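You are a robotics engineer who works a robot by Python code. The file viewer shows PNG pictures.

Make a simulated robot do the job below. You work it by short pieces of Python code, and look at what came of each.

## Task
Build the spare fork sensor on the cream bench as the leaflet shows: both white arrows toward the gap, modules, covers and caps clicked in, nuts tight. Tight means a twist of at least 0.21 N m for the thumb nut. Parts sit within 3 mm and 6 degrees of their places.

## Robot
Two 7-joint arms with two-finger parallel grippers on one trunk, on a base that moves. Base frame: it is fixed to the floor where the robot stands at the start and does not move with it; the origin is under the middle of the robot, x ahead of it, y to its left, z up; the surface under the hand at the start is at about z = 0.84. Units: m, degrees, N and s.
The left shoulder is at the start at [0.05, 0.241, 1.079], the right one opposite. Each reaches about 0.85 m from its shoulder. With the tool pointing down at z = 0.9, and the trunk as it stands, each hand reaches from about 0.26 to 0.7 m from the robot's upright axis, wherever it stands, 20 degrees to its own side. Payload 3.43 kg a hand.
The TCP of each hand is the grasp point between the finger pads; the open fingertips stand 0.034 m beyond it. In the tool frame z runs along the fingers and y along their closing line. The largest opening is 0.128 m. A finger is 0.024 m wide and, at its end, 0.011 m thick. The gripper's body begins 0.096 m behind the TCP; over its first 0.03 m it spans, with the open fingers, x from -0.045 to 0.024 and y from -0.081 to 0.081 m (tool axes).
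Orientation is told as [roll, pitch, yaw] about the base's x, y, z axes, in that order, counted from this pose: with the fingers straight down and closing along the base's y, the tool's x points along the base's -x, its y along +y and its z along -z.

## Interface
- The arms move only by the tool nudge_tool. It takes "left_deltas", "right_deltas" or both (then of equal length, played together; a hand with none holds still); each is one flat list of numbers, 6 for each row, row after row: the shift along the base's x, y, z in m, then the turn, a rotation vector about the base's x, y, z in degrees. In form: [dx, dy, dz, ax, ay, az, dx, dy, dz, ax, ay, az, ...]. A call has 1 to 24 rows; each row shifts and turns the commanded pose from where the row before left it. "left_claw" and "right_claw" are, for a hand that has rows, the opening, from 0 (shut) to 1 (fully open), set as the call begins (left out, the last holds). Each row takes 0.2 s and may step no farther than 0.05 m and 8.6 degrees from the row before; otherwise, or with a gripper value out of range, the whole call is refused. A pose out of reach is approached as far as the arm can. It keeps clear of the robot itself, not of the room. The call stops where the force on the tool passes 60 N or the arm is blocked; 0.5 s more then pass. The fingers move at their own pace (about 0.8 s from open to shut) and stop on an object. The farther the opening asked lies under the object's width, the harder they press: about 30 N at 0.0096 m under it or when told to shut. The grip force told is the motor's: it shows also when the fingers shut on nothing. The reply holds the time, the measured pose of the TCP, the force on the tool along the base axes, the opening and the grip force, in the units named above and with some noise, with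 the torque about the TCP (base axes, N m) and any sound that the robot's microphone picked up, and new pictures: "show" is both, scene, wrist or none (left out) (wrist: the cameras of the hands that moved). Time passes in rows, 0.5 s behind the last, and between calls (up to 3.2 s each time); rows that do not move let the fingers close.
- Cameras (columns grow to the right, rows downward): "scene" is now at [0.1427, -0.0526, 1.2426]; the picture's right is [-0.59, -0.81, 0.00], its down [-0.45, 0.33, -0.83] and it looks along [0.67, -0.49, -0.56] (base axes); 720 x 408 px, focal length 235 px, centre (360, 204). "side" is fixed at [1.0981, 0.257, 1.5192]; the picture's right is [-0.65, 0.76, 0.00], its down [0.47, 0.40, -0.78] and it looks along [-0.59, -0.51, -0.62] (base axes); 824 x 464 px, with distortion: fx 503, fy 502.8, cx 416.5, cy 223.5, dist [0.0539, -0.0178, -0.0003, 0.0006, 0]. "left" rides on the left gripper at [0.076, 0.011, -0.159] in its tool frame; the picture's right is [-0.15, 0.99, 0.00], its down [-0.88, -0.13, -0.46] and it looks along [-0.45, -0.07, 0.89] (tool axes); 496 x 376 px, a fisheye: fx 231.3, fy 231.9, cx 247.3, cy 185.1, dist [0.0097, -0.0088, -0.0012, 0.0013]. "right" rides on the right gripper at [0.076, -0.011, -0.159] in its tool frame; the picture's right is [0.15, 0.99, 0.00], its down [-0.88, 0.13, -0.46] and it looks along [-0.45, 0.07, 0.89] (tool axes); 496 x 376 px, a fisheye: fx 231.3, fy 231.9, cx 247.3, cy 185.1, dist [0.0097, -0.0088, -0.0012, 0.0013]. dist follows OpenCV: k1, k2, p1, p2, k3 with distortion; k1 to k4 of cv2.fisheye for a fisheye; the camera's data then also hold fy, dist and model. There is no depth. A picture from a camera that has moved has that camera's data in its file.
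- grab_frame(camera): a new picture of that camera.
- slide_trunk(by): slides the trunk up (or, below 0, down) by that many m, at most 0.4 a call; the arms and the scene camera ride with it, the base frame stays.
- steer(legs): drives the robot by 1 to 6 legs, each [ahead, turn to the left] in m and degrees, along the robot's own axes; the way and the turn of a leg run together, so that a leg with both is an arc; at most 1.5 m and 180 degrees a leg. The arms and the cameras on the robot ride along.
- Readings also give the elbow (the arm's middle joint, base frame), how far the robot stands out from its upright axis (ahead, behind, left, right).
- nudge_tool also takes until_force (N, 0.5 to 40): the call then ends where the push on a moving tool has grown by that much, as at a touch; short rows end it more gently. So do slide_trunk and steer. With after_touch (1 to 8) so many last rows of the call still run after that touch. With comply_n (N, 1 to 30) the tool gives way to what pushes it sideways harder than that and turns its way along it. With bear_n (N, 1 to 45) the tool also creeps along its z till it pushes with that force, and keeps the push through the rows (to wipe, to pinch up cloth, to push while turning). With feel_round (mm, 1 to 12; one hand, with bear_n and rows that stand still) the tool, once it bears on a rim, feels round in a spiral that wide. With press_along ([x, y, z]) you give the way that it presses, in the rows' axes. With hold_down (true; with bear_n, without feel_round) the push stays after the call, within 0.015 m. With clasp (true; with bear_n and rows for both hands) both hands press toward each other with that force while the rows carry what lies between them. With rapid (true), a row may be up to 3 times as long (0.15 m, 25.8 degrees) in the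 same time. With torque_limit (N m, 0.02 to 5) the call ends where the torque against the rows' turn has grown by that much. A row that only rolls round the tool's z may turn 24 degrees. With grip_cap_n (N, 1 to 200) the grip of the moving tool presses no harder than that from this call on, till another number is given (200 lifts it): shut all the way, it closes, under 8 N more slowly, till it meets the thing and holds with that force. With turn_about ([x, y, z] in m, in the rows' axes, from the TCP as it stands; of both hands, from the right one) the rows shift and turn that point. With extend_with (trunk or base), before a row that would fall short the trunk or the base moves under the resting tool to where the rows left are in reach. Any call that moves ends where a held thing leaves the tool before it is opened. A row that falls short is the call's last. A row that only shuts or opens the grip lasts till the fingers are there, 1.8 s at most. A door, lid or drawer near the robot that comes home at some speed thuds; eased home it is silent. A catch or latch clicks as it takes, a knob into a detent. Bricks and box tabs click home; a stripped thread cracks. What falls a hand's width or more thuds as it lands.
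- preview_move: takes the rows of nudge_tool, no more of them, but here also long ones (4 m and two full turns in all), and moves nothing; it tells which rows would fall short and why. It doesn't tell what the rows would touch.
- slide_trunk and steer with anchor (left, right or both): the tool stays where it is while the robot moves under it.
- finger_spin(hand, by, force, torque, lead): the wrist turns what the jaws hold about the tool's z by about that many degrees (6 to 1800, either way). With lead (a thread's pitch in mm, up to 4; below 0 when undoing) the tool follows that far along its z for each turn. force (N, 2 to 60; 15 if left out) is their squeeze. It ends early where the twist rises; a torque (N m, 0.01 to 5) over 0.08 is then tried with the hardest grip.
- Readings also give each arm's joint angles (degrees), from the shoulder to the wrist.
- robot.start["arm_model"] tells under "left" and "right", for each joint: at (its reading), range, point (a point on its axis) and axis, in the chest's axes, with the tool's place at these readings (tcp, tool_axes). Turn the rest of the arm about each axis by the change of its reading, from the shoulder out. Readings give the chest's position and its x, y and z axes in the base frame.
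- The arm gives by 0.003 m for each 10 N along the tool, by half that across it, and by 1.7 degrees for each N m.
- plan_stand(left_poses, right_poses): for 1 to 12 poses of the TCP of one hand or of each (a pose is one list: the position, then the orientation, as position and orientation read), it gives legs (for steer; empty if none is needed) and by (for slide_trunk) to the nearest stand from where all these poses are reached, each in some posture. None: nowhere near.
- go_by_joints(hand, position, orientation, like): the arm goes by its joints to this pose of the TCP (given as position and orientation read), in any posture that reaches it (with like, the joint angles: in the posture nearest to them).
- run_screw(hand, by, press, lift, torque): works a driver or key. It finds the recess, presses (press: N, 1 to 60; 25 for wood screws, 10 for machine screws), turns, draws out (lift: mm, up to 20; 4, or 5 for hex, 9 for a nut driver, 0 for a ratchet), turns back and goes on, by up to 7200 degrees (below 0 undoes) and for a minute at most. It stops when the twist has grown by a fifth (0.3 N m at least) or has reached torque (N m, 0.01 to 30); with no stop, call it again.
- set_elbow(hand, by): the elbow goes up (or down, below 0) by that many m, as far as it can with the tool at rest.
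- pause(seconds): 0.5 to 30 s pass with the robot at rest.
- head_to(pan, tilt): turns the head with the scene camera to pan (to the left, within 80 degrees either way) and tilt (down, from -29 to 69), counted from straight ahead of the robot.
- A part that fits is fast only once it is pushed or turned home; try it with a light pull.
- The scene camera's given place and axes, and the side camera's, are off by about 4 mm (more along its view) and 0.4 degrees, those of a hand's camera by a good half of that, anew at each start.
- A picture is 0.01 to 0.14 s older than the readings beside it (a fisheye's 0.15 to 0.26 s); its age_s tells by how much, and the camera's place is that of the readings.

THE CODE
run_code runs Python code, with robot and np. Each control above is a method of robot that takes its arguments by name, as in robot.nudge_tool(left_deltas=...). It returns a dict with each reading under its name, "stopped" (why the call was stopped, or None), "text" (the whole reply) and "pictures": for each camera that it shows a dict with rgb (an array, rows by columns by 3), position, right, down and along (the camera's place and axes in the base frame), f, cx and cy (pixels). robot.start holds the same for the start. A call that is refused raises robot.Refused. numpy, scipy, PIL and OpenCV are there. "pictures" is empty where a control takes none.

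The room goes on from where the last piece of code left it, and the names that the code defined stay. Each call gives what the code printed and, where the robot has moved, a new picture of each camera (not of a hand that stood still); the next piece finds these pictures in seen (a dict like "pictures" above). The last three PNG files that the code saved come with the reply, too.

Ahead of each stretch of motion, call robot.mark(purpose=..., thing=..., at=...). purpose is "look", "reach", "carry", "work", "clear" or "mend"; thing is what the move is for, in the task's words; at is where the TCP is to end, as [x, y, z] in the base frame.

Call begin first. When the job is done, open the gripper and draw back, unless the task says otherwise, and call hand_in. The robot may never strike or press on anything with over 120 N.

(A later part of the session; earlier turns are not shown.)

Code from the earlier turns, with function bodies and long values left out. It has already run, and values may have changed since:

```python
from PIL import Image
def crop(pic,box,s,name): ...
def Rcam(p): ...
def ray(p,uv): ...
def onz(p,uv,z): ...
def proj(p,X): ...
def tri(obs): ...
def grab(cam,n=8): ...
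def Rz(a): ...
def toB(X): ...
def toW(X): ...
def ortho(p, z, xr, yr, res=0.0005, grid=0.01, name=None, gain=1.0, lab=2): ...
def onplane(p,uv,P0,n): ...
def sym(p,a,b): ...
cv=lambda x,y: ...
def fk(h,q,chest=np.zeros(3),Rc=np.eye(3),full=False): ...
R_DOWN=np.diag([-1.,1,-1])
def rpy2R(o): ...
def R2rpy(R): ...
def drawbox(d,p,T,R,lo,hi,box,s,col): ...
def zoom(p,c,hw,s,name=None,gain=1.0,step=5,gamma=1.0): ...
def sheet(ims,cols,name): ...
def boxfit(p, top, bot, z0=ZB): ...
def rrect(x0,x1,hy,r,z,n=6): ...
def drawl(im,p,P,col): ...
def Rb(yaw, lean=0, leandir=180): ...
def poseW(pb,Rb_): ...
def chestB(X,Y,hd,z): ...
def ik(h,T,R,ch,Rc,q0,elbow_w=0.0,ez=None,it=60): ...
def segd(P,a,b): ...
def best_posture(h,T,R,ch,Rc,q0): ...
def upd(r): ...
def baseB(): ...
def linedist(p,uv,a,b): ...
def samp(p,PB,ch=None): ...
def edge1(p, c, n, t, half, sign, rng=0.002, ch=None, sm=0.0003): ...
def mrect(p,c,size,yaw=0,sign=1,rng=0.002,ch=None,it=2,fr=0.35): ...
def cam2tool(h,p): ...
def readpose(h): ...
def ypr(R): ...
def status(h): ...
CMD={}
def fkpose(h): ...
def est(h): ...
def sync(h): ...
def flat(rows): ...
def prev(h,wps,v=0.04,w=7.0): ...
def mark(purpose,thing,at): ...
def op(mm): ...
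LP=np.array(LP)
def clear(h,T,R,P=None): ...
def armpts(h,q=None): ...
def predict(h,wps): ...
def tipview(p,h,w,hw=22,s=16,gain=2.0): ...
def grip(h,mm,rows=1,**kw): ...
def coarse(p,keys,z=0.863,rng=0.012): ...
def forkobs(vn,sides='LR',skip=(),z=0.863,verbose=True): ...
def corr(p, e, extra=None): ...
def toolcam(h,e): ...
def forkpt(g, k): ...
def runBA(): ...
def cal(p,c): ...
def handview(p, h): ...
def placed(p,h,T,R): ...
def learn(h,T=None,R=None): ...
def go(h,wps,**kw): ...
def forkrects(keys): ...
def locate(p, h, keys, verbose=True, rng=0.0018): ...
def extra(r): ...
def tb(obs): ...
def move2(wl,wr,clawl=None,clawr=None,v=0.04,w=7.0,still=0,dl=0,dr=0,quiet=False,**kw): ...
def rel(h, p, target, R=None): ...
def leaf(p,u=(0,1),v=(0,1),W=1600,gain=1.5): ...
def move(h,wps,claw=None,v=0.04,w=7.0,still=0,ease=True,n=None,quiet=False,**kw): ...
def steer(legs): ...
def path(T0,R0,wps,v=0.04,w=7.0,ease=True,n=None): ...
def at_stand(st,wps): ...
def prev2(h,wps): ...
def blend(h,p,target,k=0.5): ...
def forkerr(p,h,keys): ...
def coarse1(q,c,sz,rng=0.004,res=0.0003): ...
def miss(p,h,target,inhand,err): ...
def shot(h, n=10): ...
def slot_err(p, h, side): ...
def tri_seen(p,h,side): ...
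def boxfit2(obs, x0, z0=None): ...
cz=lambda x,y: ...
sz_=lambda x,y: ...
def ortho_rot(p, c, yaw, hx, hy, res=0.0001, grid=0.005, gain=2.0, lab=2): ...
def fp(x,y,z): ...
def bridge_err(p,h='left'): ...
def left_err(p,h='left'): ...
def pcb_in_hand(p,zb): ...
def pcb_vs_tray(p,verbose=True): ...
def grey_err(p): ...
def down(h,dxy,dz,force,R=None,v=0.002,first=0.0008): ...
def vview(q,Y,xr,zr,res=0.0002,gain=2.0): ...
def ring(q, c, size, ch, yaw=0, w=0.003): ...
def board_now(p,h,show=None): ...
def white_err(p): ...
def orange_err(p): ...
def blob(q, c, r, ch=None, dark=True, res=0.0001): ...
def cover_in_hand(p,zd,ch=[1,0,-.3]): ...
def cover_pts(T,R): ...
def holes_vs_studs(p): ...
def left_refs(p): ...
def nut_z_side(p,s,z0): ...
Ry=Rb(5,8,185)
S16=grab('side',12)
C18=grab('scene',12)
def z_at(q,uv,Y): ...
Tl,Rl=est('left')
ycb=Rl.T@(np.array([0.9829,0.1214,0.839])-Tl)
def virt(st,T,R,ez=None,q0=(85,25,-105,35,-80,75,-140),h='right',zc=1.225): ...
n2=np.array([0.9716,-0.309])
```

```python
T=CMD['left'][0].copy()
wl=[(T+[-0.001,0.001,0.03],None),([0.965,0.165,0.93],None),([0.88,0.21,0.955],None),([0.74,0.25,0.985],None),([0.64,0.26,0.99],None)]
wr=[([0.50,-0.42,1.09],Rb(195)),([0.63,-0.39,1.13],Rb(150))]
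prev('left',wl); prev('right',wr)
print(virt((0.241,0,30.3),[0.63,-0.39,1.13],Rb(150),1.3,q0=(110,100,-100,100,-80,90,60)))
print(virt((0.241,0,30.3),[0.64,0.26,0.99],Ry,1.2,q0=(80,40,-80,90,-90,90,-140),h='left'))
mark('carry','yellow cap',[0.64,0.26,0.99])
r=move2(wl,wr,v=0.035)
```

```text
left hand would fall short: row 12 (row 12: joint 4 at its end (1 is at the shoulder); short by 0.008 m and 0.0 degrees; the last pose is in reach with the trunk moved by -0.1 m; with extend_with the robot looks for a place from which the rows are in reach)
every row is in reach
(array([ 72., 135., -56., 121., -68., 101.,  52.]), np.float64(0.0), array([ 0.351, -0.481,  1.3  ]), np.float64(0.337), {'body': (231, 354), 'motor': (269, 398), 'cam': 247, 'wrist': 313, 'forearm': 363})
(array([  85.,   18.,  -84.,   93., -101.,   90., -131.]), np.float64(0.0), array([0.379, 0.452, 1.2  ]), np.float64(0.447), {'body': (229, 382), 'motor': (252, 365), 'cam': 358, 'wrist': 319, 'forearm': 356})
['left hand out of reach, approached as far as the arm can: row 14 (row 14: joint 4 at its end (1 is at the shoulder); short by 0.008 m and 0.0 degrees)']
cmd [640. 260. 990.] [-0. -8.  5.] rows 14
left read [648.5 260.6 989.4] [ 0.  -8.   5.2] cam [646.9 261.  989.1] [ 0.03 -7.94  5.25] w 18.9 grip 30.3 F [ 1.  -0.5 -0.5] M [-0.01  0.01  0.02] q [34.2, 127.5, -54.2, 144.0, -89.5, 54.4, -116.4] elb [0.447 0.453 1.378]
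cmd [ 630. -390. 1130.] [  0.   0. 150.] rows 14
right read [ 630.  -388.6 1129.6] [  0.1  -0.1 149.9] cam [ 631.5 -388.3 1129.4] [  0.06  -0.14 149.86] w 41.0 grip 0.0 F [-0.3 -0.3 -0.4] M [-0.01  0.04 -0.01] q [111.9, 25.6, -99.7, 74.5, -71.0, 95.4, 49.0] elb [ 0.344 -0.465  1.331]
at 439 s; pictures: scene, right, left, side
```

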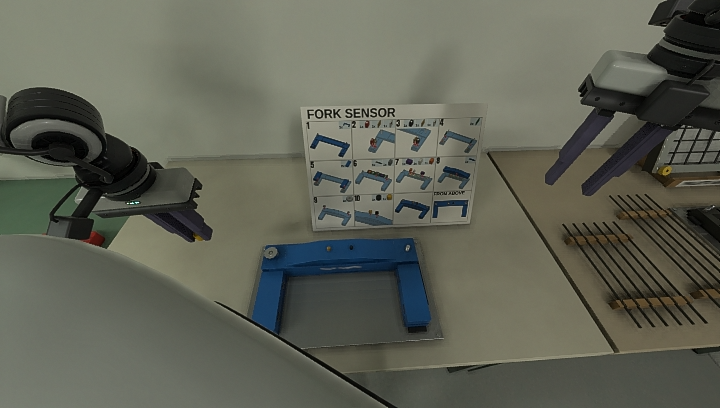

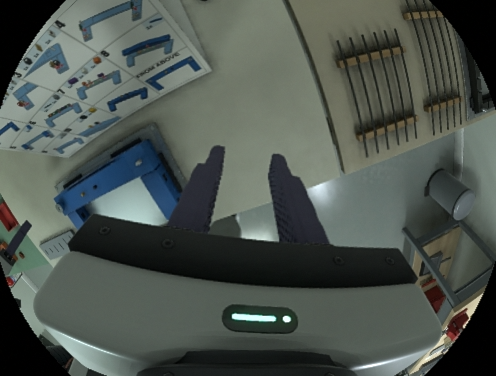

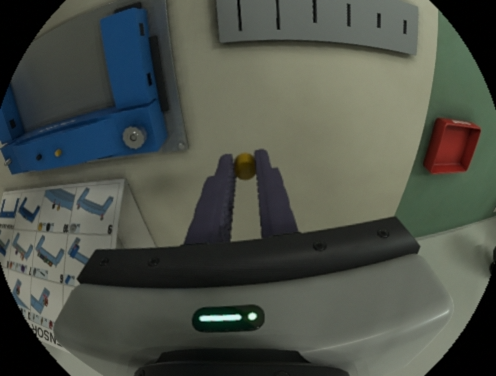

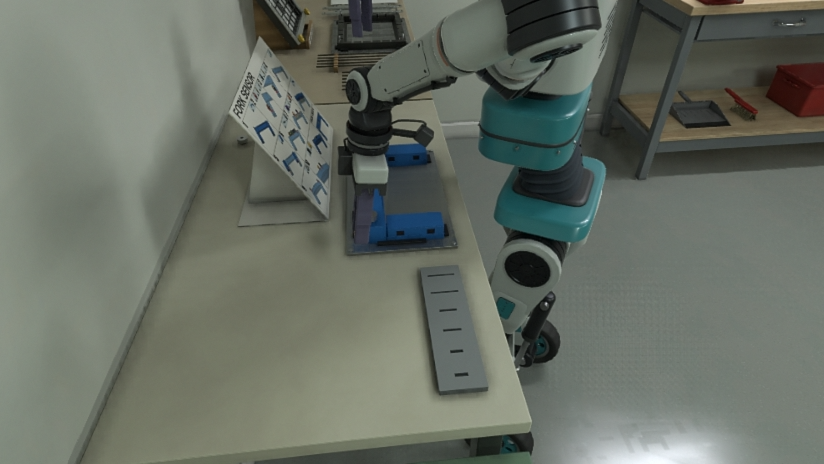

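```python
mark('reach','thumb nut',[0.9716,-0.309,0.879])
b=baseB(); r=upd(robot.steer(legs=[[0.0,round(30.2-b[2],1)]],anchor='both')); print(r['stopped'],extra(r),baseB())
for h in('left','right'): sync(h); status(h)
r=upd(robot.head_to(pan=-38,tilt=44))
print(armpts('right').round(3))
```

```text
None ['cut short: leg 1'] [  0.2429  -0.0003 -17.9   ]
left read [648.1 260.9 989.7] [-0.3 -8.   5.4] cam [646.9 260.9 989.5] [-0.29 -8.03  5.55] w 18.9 grip 30.6 F [-0.7  0.9 -1. ] M [-0.02 -0.01  0.  ] q [23.7, 101.4, -29.3, 137.7, -94.1, 75.4, -112.4] elb [0.454 0.505 1.28 ]
right read [ 630.3 -389.  1130. ] [  0.    0.1 149.9] cam [ 631.8 -388.8 1129. ] [  0.05   0.18 149.91] w 41.0 grip 0.1 F [-0.3  0.4  0.2] M [ 0.01  0.01 -0.02] q [116.0, 43.5, -102.5, 88.6, -71.6, 96.1, 55.9] elb [ 0.353 -0.5    1.325]
[[ 0.23  -0.184  1.226]
 [ 0.21  -0.245  1.226]
 [ 0.248 -0.325  1.256]
 [ 0.353 -0.502  1.327]
 [ 0.447 -0.478  1.343]
 [ 0.629 -0.389  1.365]
 [ 0.629 -0.39   1.31 ]]
at 443 s; pictures: scene, side
```

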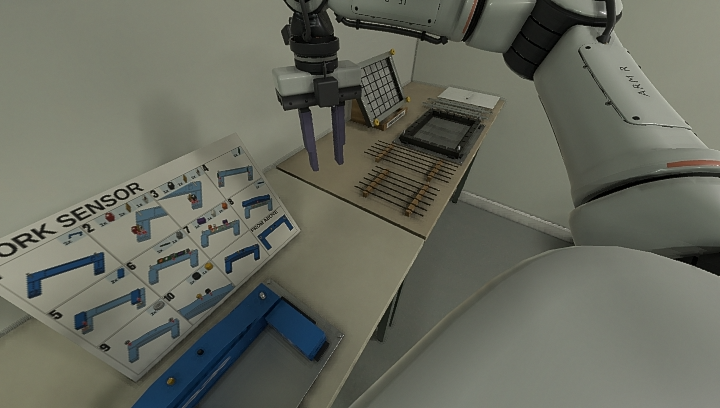

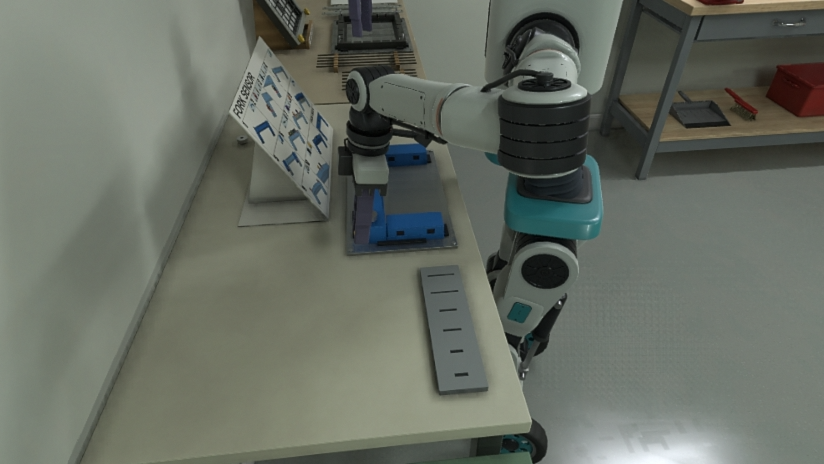

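```python
b=baseB(); r=upd(robot.steer(legs=[[0.0,round(30.2-b[2],1)]],anchor='both')); print(r['stopped'],extra(r),baseB())
for h in('left','right'): sync(h); status(h)
print(armpts('right').round(3))
```

```text
None ['cut short: leg 1'] [0.2382 0.0016 5.7   ]
left read [647.  259.8 988.7] [-0.2 -7.9  5.5] cam [647.3 261.5 988.2] [-0.35 -7.84  5.63] w 18.9 grip 29.6 F [ 0.1 -0.1  0.5] M [-0.01  0.01  0.04] q [51.8, 42.5, -43.2, 117.4, -115.1, 113.2, -124.1] elb [0.443 0.461 1.092]
right read [ 630.  -389.1 1130.1] [  0.    0.3 150. ] cam [ 630.8 -389.1 1129.6] [  0.06   0.38 149.86] w 41.0 grip 0.2 F [ 0.5 -1.2  0.5] M [ 0.01 -0.03 -0.04] q [125.0, 83.1, -100.6, 110.9, -77.3, 110.9, 65.4] elb [ 0.391 -0.535  1.256]
[[ 0.306 -0.172  1.225]
 [ 0.313 -0.236  1.225]
 [ 0.331 -0.327  1.231]
 [ 0.391 -0.535  1.254]
 [ 0.474 -0.5    1.293]
 [ 0.629 -0.389  1.366]
 [ 0.629 -0.39   1.311]]
at 447 s; pictures: scene, side
```

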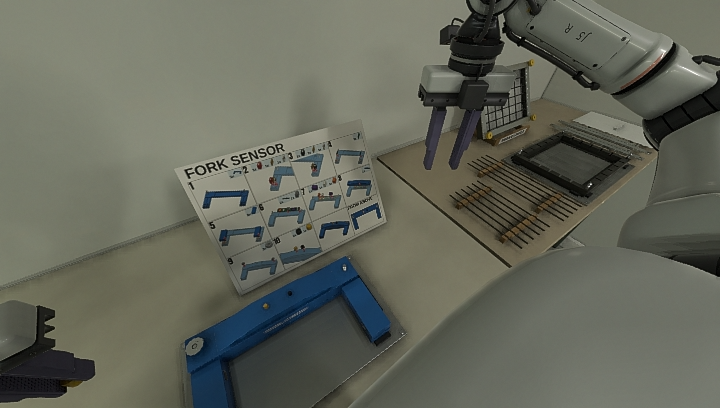

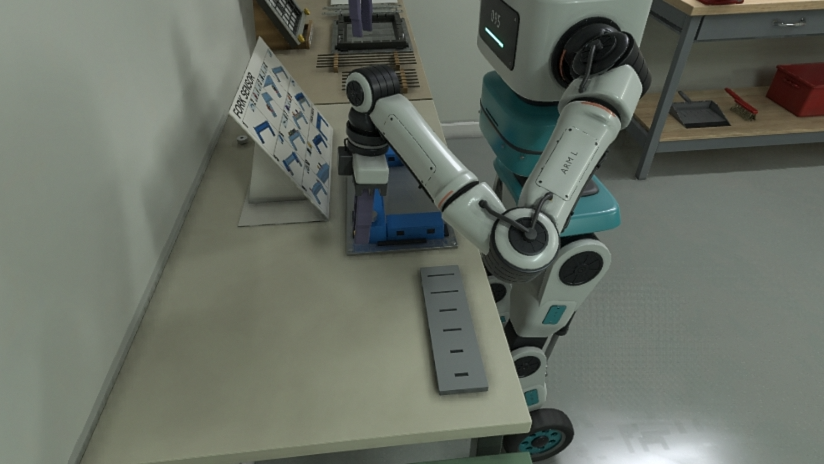

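```python
b=baseB(); r=steer([[0.004,round(30.3-b[2],1)]])
for h in('left','right'): status(h)
print(armpts('right').round(3)); print(CMD['right'][0],ypr(CMD['right'][1]))
```

```text
None [ 0.2378 -0.0014 30.5   ] []
left read [504.  408.4 987.7] [-0.3 -7.9 30.3] cam [504.2 408.7 988.4] [-0.29 -7.87 30.33] w 18.9 grip 29.9 F [-0.3  0.4 -0.8] M [-0.03 -0.03  0.05] q [51.8, 42.5, -43.3, 117.5, -115.1, 113.2, -124.1] elb [0.231 0.502 1.089]
right read [ 760.3 -188.5 1128.9] [  0.2   0.3 174.7] cam [ 762.5 -187.6 1129.4] [  0.08   0.27 174.64] w 41.0 grip 0.0 F [-0.2  0.4  0.6] M [-0.03 -0.01 -0.04] q [124.9, 83.1, -100.6, 110.9, -77.3, 110.9, 65.4] elb [ 0.604 -0.419  1.251]
[[ 0.374 -0.127  1.225]
 [ 0.407 -0.183  1.225]
 [ 0.461 -0.258  1.232]
 [ 0.603 -0.422  1.255]
 [ 0.664 -0.355  1.293]
 [ 0.759 -0.19   1.366]
 [ 0.759 -0.19   1.311]]
[ 0.7614 -0.188   1.1291] [  0.14   0.28 174.67]
at 449 s; pictures: scene, right, left, side
```

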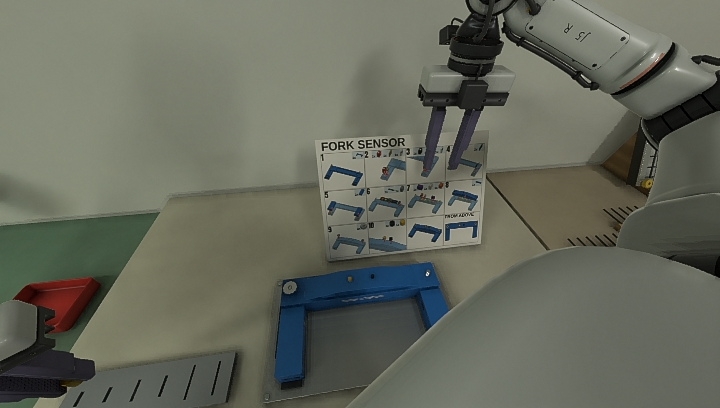

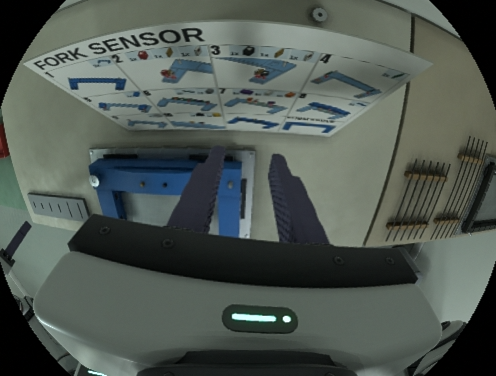

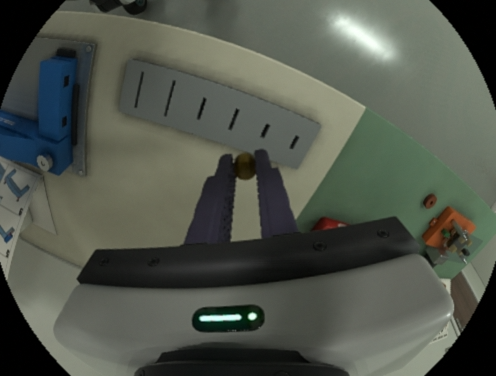

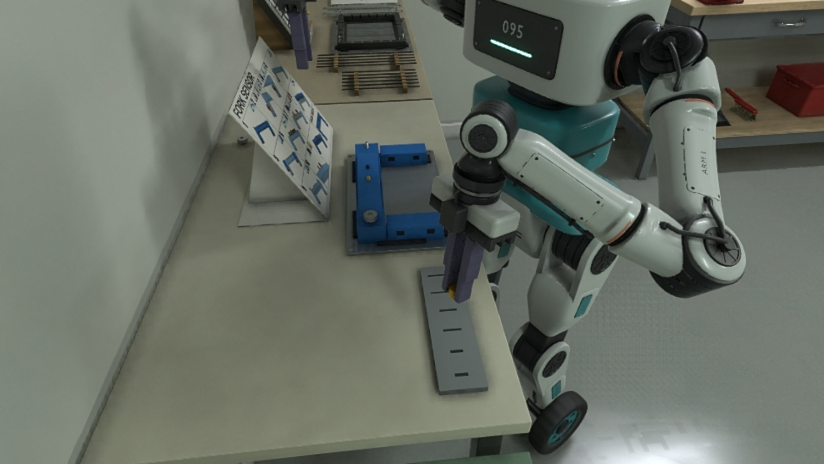

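```python
R33=shot('right'); S17=grab('side',10); C19=grab('scene',8)
sheet([zoom(R33,(320,17),(16,16),14,gain=1.8),zoom(S17,(243,139),(12,12),18,gain=1.6),ortho_rot(cal(R33,'right'),[0.9716,-0.309,0.8545],0,0.025,0.025,0.00011,0.005,1.8)],3,'a.png')
print(blob(cal(R33,'right'),[0.9716,-0.309,0.8545],0.004))
R90=Rb(90)
wr=[([0.81,-0.25,1.16],Rb(135)),([0.885,-0.30,1.168],Rb(95)),([0.935,-0.309,1.135],R90),([0.962,-0.309,1.07],None),([0.969,-0.309,1.0],None),([0.969,-0.309,0.945],None)]
rows,pq=path(*CMD['right'],wr,0.025,7)
def fing(T,R):
    P=np.array([[x,y,z] for x in(-.012,.012) for y in(-.036,-.02,.02,.036) for z in np.linspace(-.096,.034,8)])@R.T+T
    return round(1000*np.linalg.norm(P[:,None]-LP[None],axis=2).min())
for a,b in pq: print(a.round(3),round(ypr(b)[2]),clear('right',a,b),'fingers',fing(a,b))
prev('right',wr+[([0.969,-0.309,0.879],None)])
```

```text
(array([ 0.9711, -0.311 ,  0.8545]), np.float64(0.008199993944349723))
[ 0.765 -0.195  1.133] 171 {'body': (149, 238), 'motor': (168, 270), 'cam': 184, 'wrist': 222} fingers 82
[ 0.772 -0.207  1.14 ] 164 {'body': (147, 224), 'motor': (167, 260), 'cam': 190, 'wrist': 224} fingers 76
[ 0.78  -0.218  1.147] 157 {'body': (147, 209), 'motor': (166, 250), 'cam': 195, 'wrist': 225} fingers 69
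[ 0.789 -0.228  1.152] 150 {'body': (148, 195), 'motor': (165, 239), 'cam': 200, 'wrist': 227} fingers 61
[ 0.798 -0.239  1.156] 143 {'body': (149, 180), 'motor': (164, 228), 'cam': 205, 'wrist': 227} fingers 53
[ 0.808 -0.248  1.16 ] 136 {'body': (151, 166), 'motor': (162, 216), 'cam': 208, 'wrist': 227} fingers 44
[ 0.819 -0.258  1.162] 129 {'body': (153, 152), 'motor': (160, 204), 'cam': 210, 'wrist': 226} fingers 35
[ 0.83  -0.268  1.164] 122 {'body': (155, 139), 'motor': (158, 191), 'cam': 212, 'wrist': 225} fingers 29
[ 0.842 -0.278  1.165] 115 {'body': (156, 125), 'motor': (158, 178), 'cam': 214, 'wrist': 224} fingers 27
[ 0.855 -0.287  1.167] 109 {'body': (158, 111), 'motor': (158, 164), 'cam': 215, 'wrist': 223} fingers 28
[ 0.87  -0.294  1.168] 102 {'body': (159, 98), 'motor': (159, 149), 'cam': 217, 'wrist': 223} fingers 29
[ 0.885 -0.3    1.168] 95 {'body': (159, 84), 'motor': (159, 133), 'cam': 218, 'wrist': 223} fingers 32
[ 0.906 -0.305  1.16 ] 93 {'body': (151, 64), 'motor': (151, 112), 'cam': 213, 'wrist': 216} fingers 21
[ 0.928 -0.309  1.143] 91 {'body': (134, 43), 'motor': (136, 90), 'cam': 200, 'wrist': 203} fingers 12
[ 0.942 -0.309  1.124] 90 {'body': (115, 29), 'motor': (123, 76), 'cam': 187, 'wrist': 190} fingers 25
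[ 0.953 -0.309  1.102] 90 {'body': (93, 18), 'motor': (106, 65), 'cam': 171, 'wrist': 173} fingers 36
[ 0.961 -0.309  1.077] 90 {'body': (69, 10), 'motor': (91, 57), 'cam': 153, 'wrist': 154} fingers 44
[ 0.965 -0.309  1.053] 90 {'body': (47, 6), 'motor': (77, 53), 'cam': 137, 'wrist': 137} fingers 48
[ 0.968 -0.309  1.029] 90 {'body': (28, 3), 'motor': (69, 50), 'cam': 121, 'wrist': 120} fingers 51
[ 0.969 -0.309  1.004] 90 {'body': (21, 2), 'motor': (68, 49), 'cam': 107, 'wrist': 106} fingers 52
[ 0.969 -0.309  0.979] 90 {'body': (21, 2), 'motor': (68, 49), 'cam': 94, 'wrist': 95} fingers 55
[ 0.969 -0.309  0.955] 90 {'body': (21, 2), 'motor': (68, 49), 'cam': 87, 'wrist': 89} fingers 49
[ 0.969 -0.309  0.945] 90 {'body': (21, 2), 'motor': (69, 49), 'cam': 86, 'wrist': 88} fingers 46
every row is in reach
at 449 s; pictures: scene, side, a.png
```

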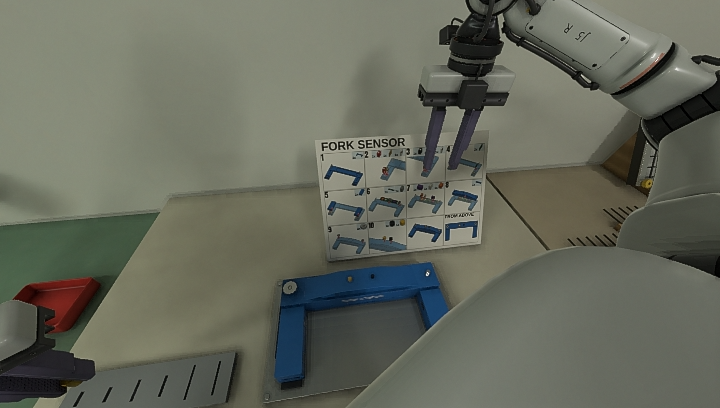

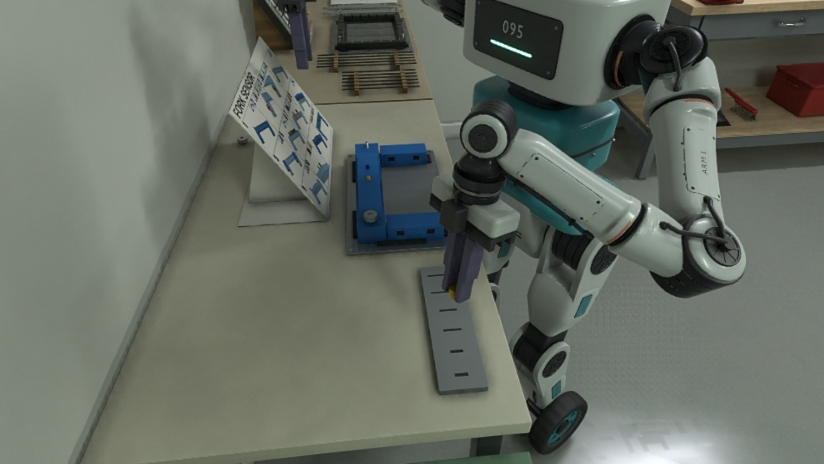

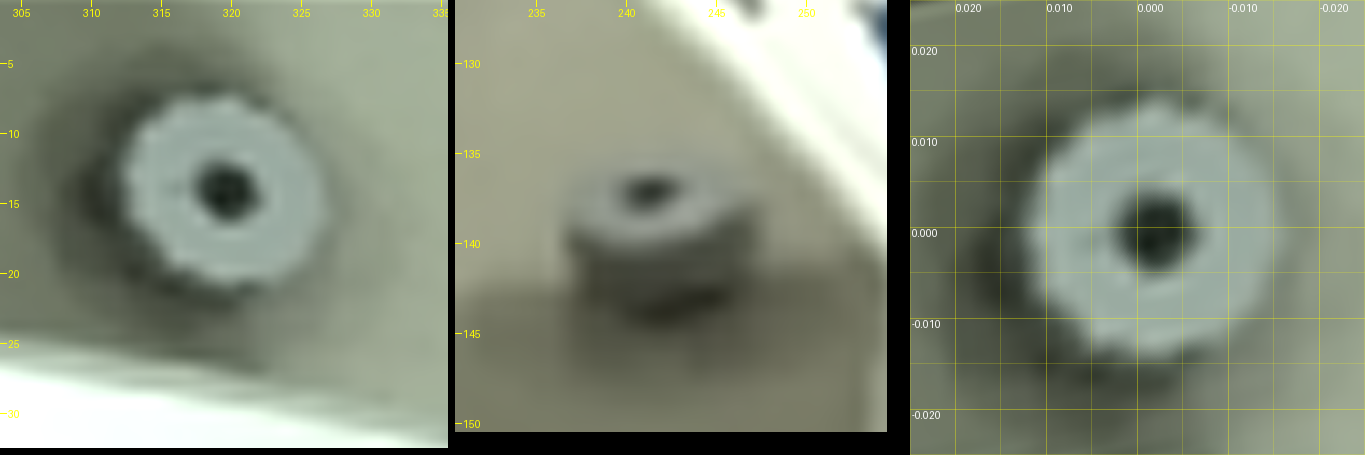

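```python
wr=[([0.81,-0.25,1.162],Rb(135)),([0.89,-0.303,1.175],Rb(93)),([0.945,-0.311,1.152],R90),([0.963,-0.311,1.08],None),([0.968,-0.311,1.0],None),([0.968,-0.311,0.945],None)]
rows,pq=path(*CMD['right'],wr,0.012,4); print(min(fing(a,b) for a,b in pq),min(clear('right',a,b)['body'][0] for a,b in pq),min(clear('right',a,b)['body'][1] for a,b in pq))
r=move('right',wr,v=0.028,claw=op(40),still=1)
P=armpts('right'); T,R=est('right'); print(P.round(3),clear('right',T,R,P))
R34=shot('right'); print(blob(cal(R34,'right'),[0.971,-0.311,0.8545],0.004),T)
predict('right',[([0.97,-0.311,0.879],R90)])
Image.fromarray(R34['rgb']).resize((992,752),Image.BICUBIC).save('a.png')
sheet([zoom(grab('side'),(235,70),(70,70),6,gain=1.5),zoom(grab('scene'),(450,130),(70,70),6,gain=1.7)],2,'b.png')
```

```text
27 20 3
cmd [ 968. -311.  945.] [ 0.  0. 90.] rows 24
right read [ 967.1 -312.2  946.3] [-0.1 -0.3 90.1] cam [ 968.4 -311.3  946.1] [-0.01 -0.16 90.02] w 39.9 grip 0.1 F [ 0.4 -1.   0. ] M [ 0.01 -0.01 -0.01] q [99.3, 64.6, -119.3, 46.6, -72.3, 77.7, 99.3] elb [ 0.674 -0.345  1.239]
[[ 0.374 -0.127  1.226]
 [ 0.407 -0.183  1.226]
 [ 0.483 -0.235  1.232]
 [ 0.673 -0.343  1.24 ]
 [ 0.77  -0.346  1.226]
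 [ 0.966 -0.313  1.183]
 [ 0.966 -0.313  1.128]] {'body': (20, 3), 'motor': (68, 50), 'cam': 85, 'wrist': 87, 'forearm': 93}
(array([ 0.971 , -0.3125,  0.8545]), np.float64(0.007795275410600547)) [ 0.9677 -0.3117  0.9462]
[ 0.97  -0.311  0.879] [  87.   60. -118.   39.  -67.   70.   96.] 0.0 [ 0.684 -0.321  1.208] {'body': (32, 1), 'motor': (75, 48), 'cam': 99, 'wrist': 89, 'forearm': 37}
at 454 s; pictures: scene, right, side, a.png, b.png
```

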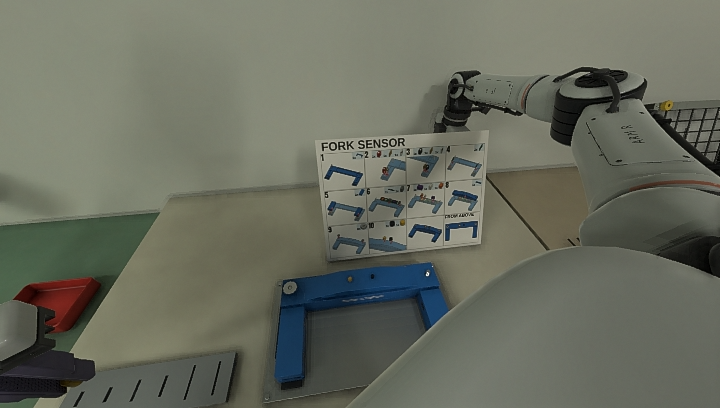

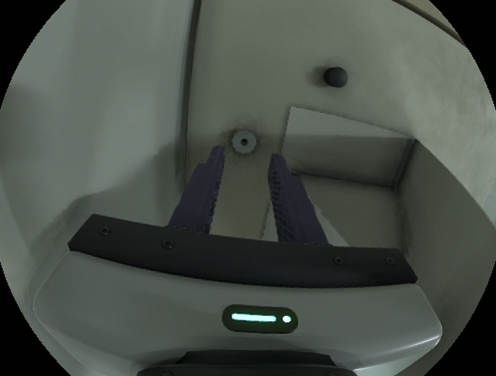

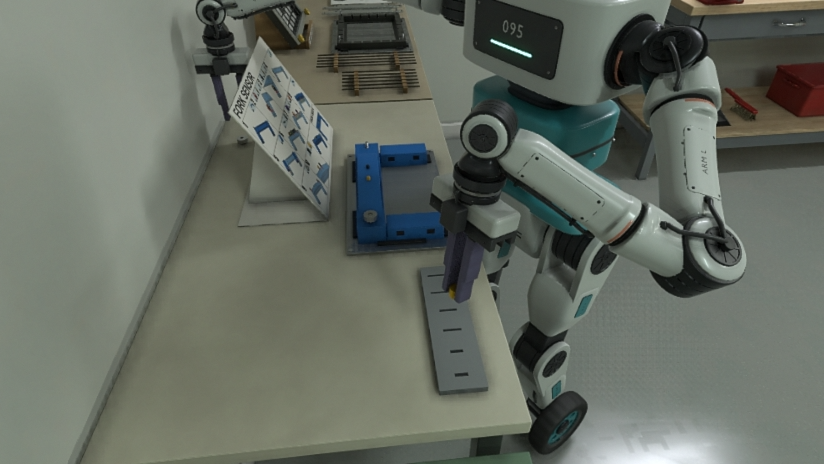

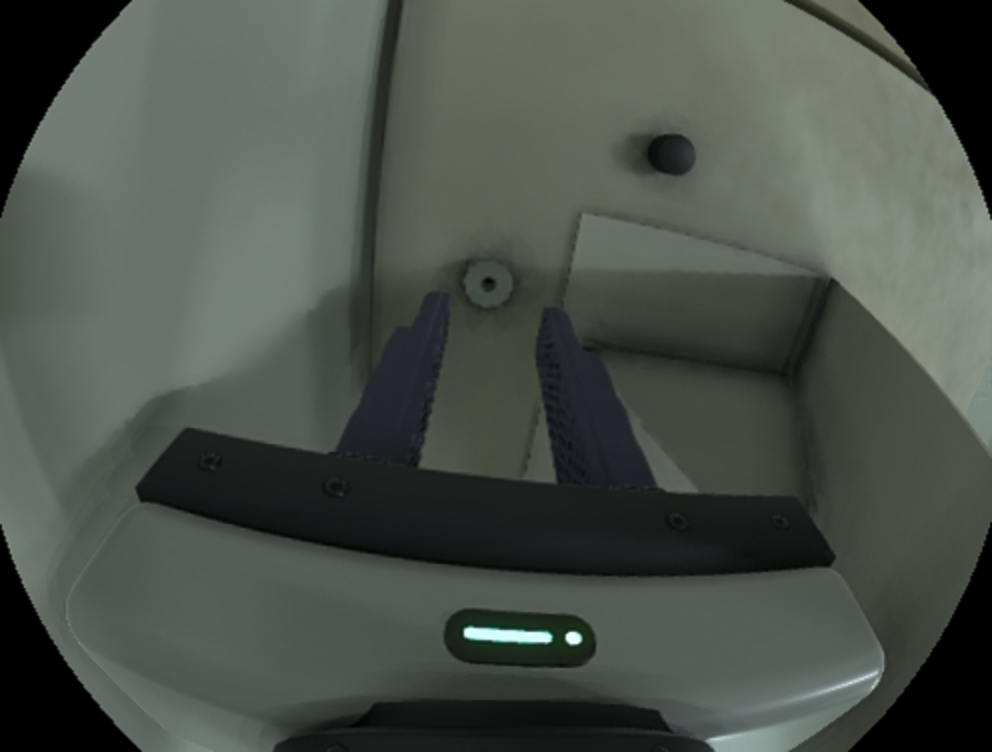

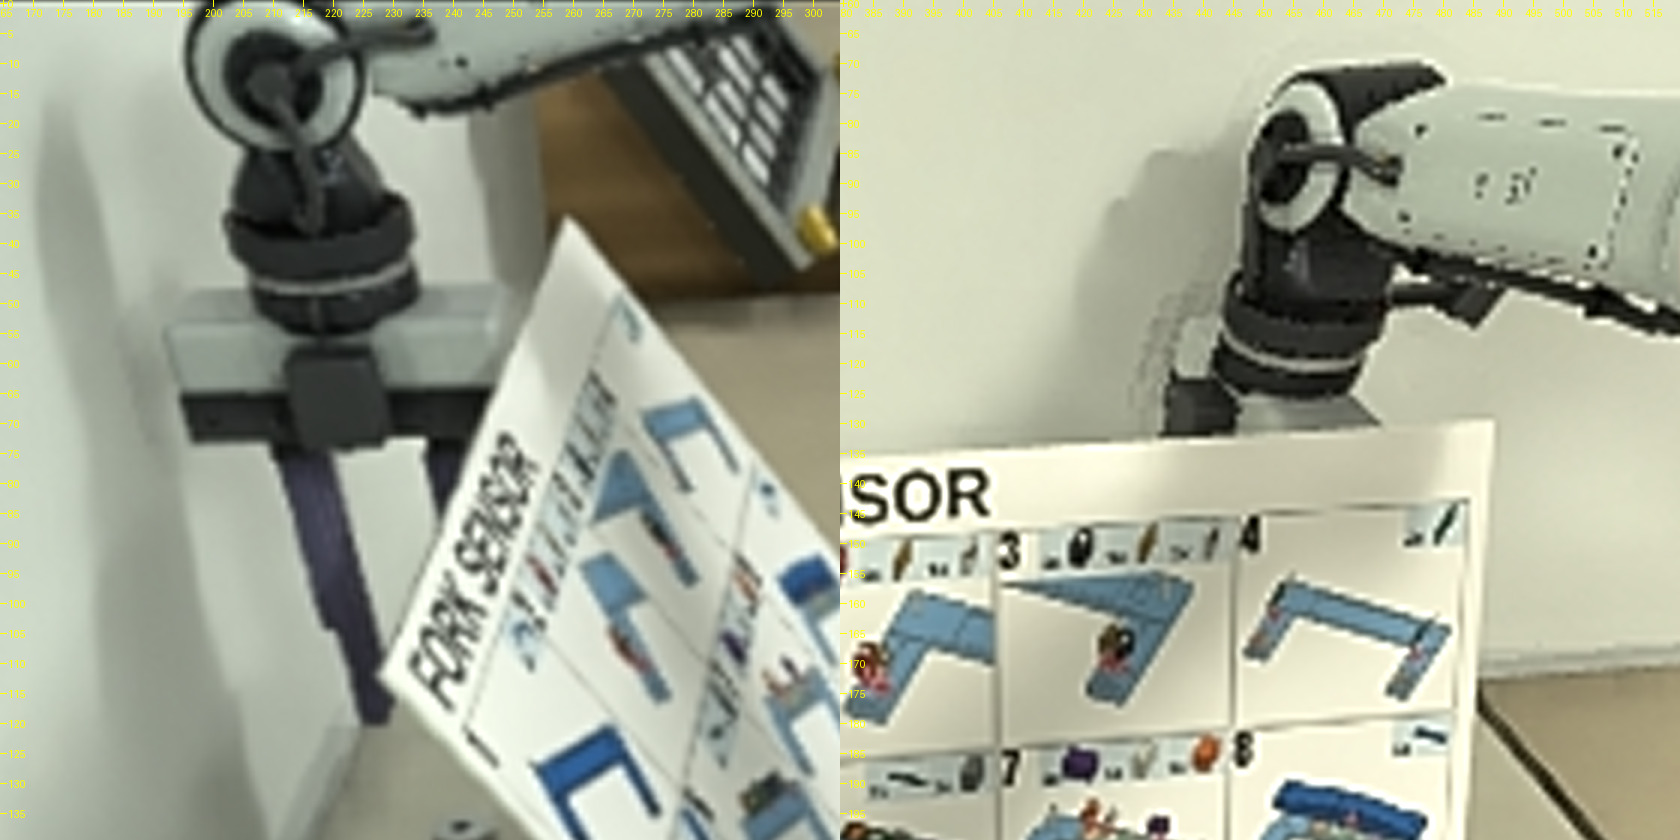

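```python
r=upd(robot.set_elbow(hand='right',by=0.022)); print(extra(r),r['stopped']); status('right')
predict('right',[([0.97,-0.312,0.879],R90)])
r=move('right',[([0.9698,-0.3118,0.925],None),([0.9698,-0.3118,0.899],None)],v=0.02,claw=op(37),still=1)
P=armpts('right'); T,R=est('right'); print(clear('right',T,R,P))
R35=shot('right'); print(blob(cal(R35,'right'),[0.971,-0.311,0.8545],0.004),T)
predict('right',[([0.97,-0.312,0.879],R90)])
sheet([zoom(grab('side'),(245,50),(50,45),8,gain=1.5),zoom(grab('scene'),(475,120),(50,45),8,gain=1.7)],2,'b.png')
```

```text
[] None
right read [ 967.1 -311.9  946.5] [-0.2 -0.2 90.2] cam [ 968.5 -311.1  946.2] [-0.   -0.18 90.06] w 39.9 grip 0.1 F [ 0.8 -0.2  0.1] M [-0.02  0.02 -0.03] q [109.2, 60.9, -141.3, 46.7, -58.4, 72.7, 96.8] elb [ 0.676 -0.331  1.26 ]
[ 0.97  -0.312  0.879] [  95.   57. -138.   40.  -52.   66.   93.] 0.0 [ 0.69  -0.311  1.224] {'body': (33, 1), 'motor': (75, 48), 'cam': 100, 'wrist': 89, 'forearm': 42}
cmd [ 969.8 -311.8  899. ] [ 0.  0. 90.] rows 5
right read [ 969.7 -312.6  899.5] [ 0.  -0.2 90. ] cam [ 970.1 -311.2  899.6] [-0.01 -0.19 90.11] w 36.9 grip 0.0 F [ 0.1 -0.  -1.3] M [-0.01  0.03  0.02] q [96.0, 60.7, -129.2, 42.4, -61.5, 70.2, 95.8] elb [ 0.683 -0.326  1.23 ]
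{'body': (38, 1), 'motor': (81, 48), 'cam': 94, 'wrist': 89, 'forearm': 56}
(array([ 0.9712, -0.3126,  0.8545]), np.float64(0.008048989745518232)) [ 0.9699 -0.3119  0.8995]
[ 0.97  -0.312  0.879] [  92.   59. -129.   40.  -60.   68.   95.] 0.0 [ 0.687 -0.318  1.217] {'body': (33, 1), 'motor': (75, 48), 'cam': 100, 'wrist': 89, 'forearm': 40}
at 456 s; pictures: scene, right, side, b.png
```

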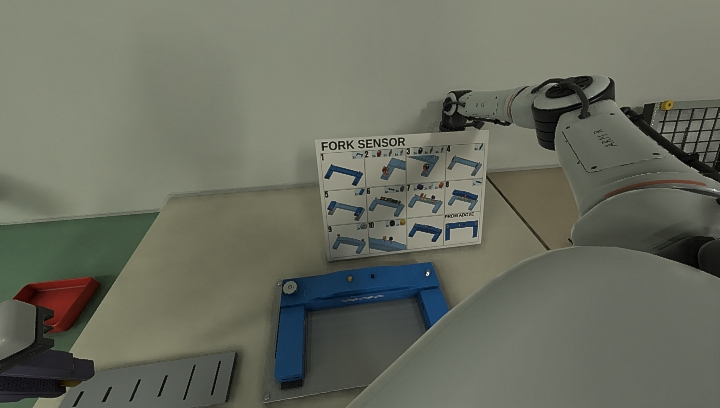

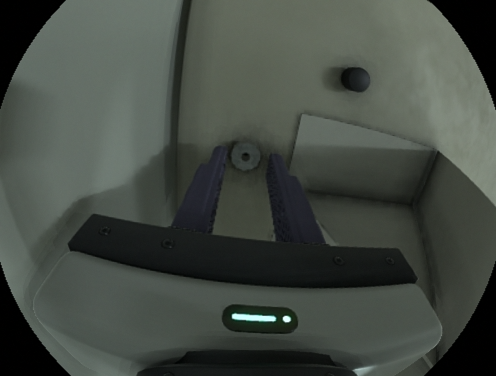

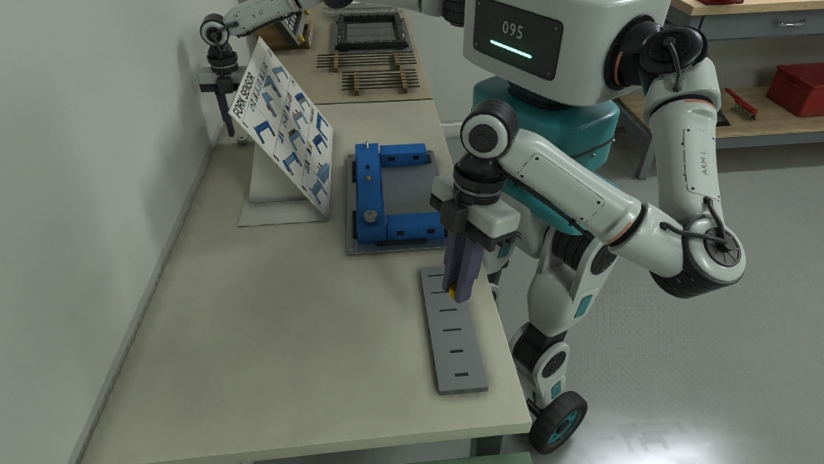

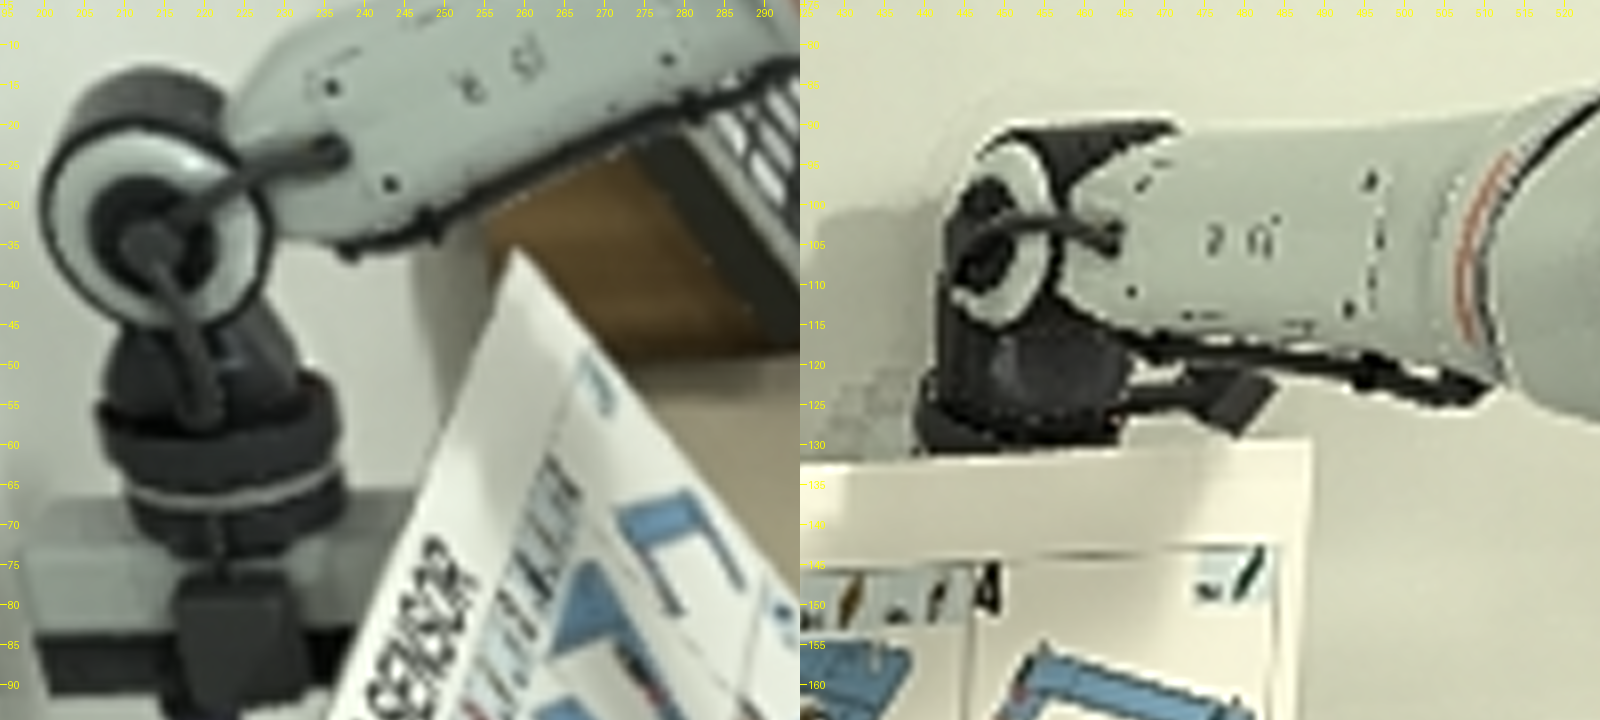

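```python
r=move('right',[([0.9706,-0.3124,0.8802],None)],v=0.007,until_force=4)
r=grip('right',12,rows=3)
R36=shot('right'); Tr,Rr=est('right'); print(Tr,ypr(Rr),clear('right',Tr,Rr,armpts('right'))); hr=handview(R36,'right')
print(blob(hr,[0,0,0.8545-Tr[2]],0.004))
for p in(R34,R35,R36): print((blob(cal(p,'right'),[0.881,-0.40,0.85],0.011,res=0.0002)[0]*1e3).round(1))
sheet([ortho(hr,0.8545-Tr[2],(-0.025,0.025),(-0.025,0.025),0.0001,0.005,None,2.2,2),zoom(grab('scene'),(475,120),(32,32),8,gain=1.7)]+[ortho_rot(cal(p,'right'),[0.881,-0.40,0.854],0,0.025,0.025,0.0001,0.005,3) for p in(R34,R36)],2,'a.png')
```

```text
cmd [ 970.6 -312.4  880.2] [ 0.  0. 90.] rows 4
right read [ 970.7 -313.9  879.3] [ 0.1 -0.3 90.3] cam [ 971.9 -313.   881.1] [ 0.05 -0.18 90.12] w 36.9 grip 0.1 F [-1.1  0.1 -0.2] M [ 0.01 -0.04  0.  ] q [90.0, 60.0, -123.5, 39.5, -62.7, 69.4, 94.7] elb [ 0.684 -0.32   1.213]
right read [ 970.8 -313.7  879.4] [ 0.1 -0.3 90.3] cam [ 972.  -312.8  881.2] [ 0.02 -0.18 90.13] w 27.0 grip 30.1 F [-0.  -0.7  0.1] M [-0.01 -0.01  0.02] q [90.0, 60.0, -123.5, 39.4, -62.7, 69.4, 94.7] elb [ 0.685 -0.321  1.215]
[ 0.9714 -0.3133  0.8803] [ 0.06 -0.24 90.21] {'body': (35, -1), 'motor': (77, 46), 'cam': 102, 'wrist': 91, 'forearm': 40}
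(array([ 0.0016,  0.0001, -0.0258]), np.float64(0.00829490790518075))
[ 885.7 -403.3  850. ]
[ 886.  -403.7  850. ]
[ 886.  -403.6  850. ]
at 459 s; pictures: scene, right, side, a.png
```

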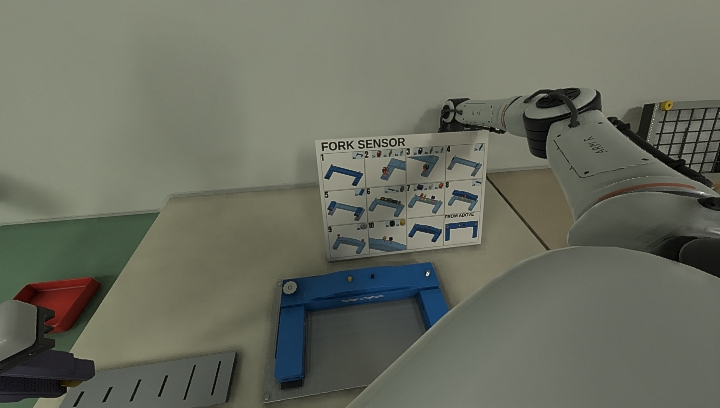

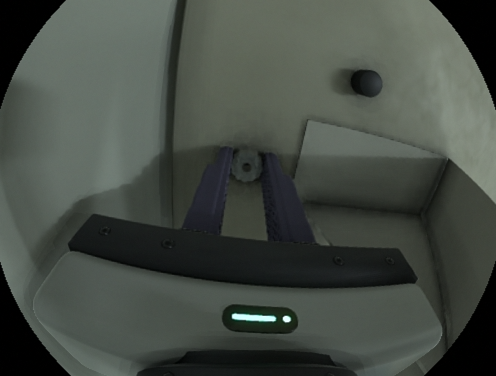

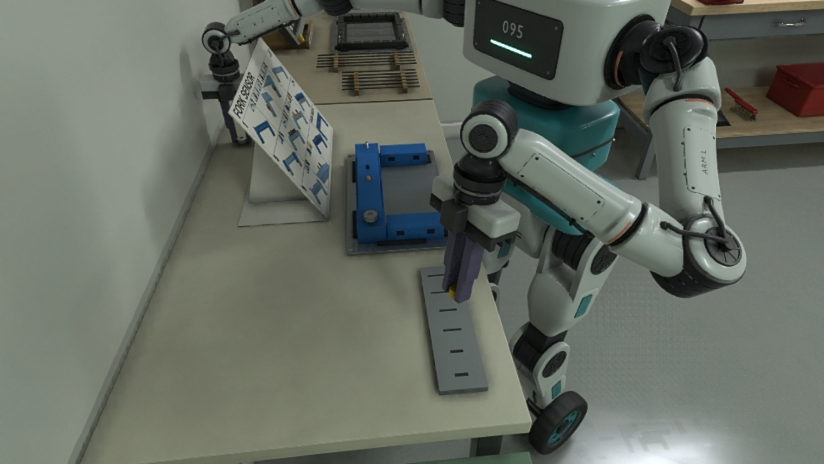

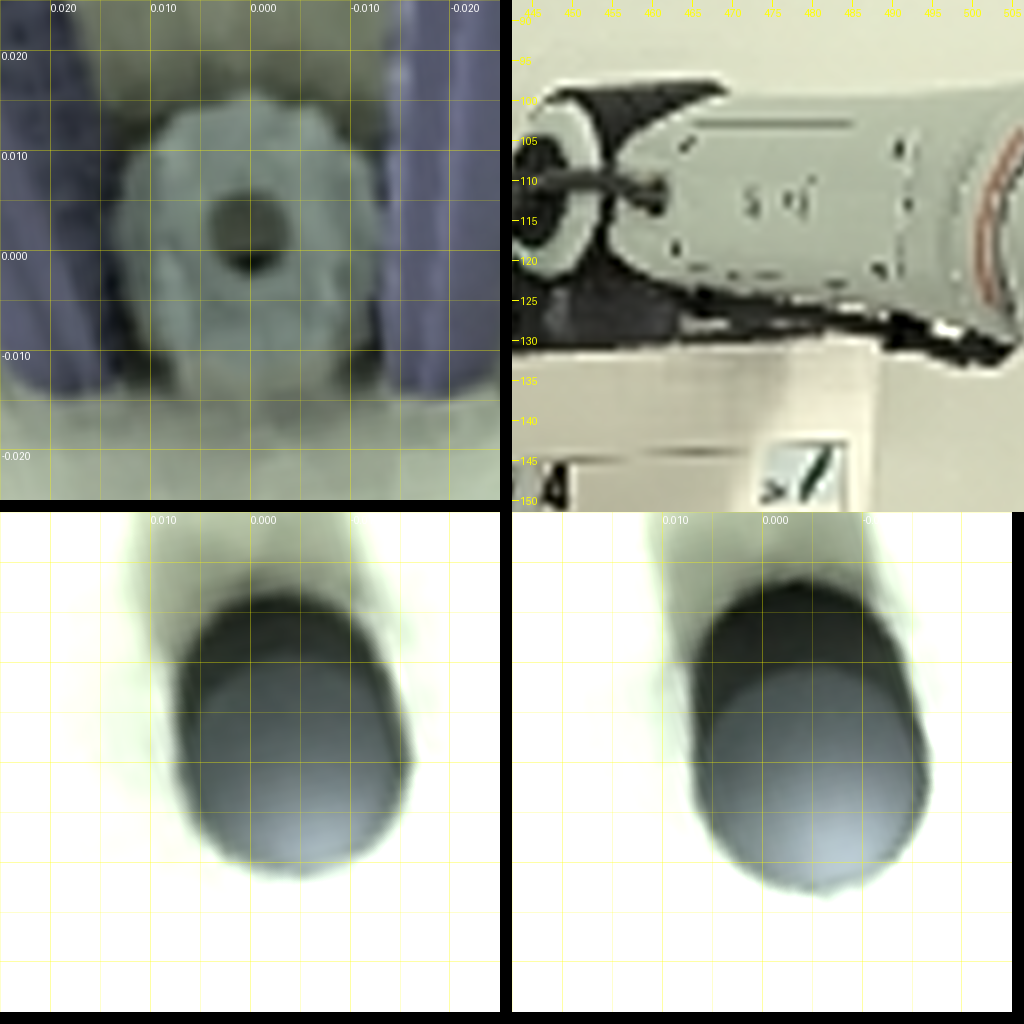

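```python
nb2=0.839-Tr[2]; nin2=np.array([0.0018,0.0001,nb2]); sR=np.array([0.6365,-0.1645,0.905]); Rn=Rb(270.5)
tg=sR-Rn@R_DOWN@nin2
mark('carry','thumb nut',tg)
T=CMD['right'][0].copy()
wr=[(T+[-0.001,0,0.04],None),([0.968,-0.311,1.0],None),([0.963,-0.311,1.08],None),([0.946,-0.311,1.158],None),([0.89,-0.303,1.185],Rb(95)),([0.81,-0.26,1.165],Rb(140)),([0.69,-0.19,1.06],Rb(235)),([tg[0]+0.003,tg[1],0.995],Rn),([tg[0],tg[1],tg[2]+0.026],None)]
rows,pq=path(*CMD['right'],wr,0.012,4); print(min(fing(a,b) for a,b in pq),min(clear('right',a,b)['body'][0] for a,b in pq),min(clear('right',a,b)['body'][1] for a,b in pq),min(clear('right',a,b)['cam'] for a,b in pq),round(min(np.linalg.norm(LP-(a+[0,0,nb2]),axis=1).min() for a,b in pq)*1e3))
prev('right',wr)
```

```text
34 20 1 87 38
every row is in reach
at 459 s; pictures: scene, side
```

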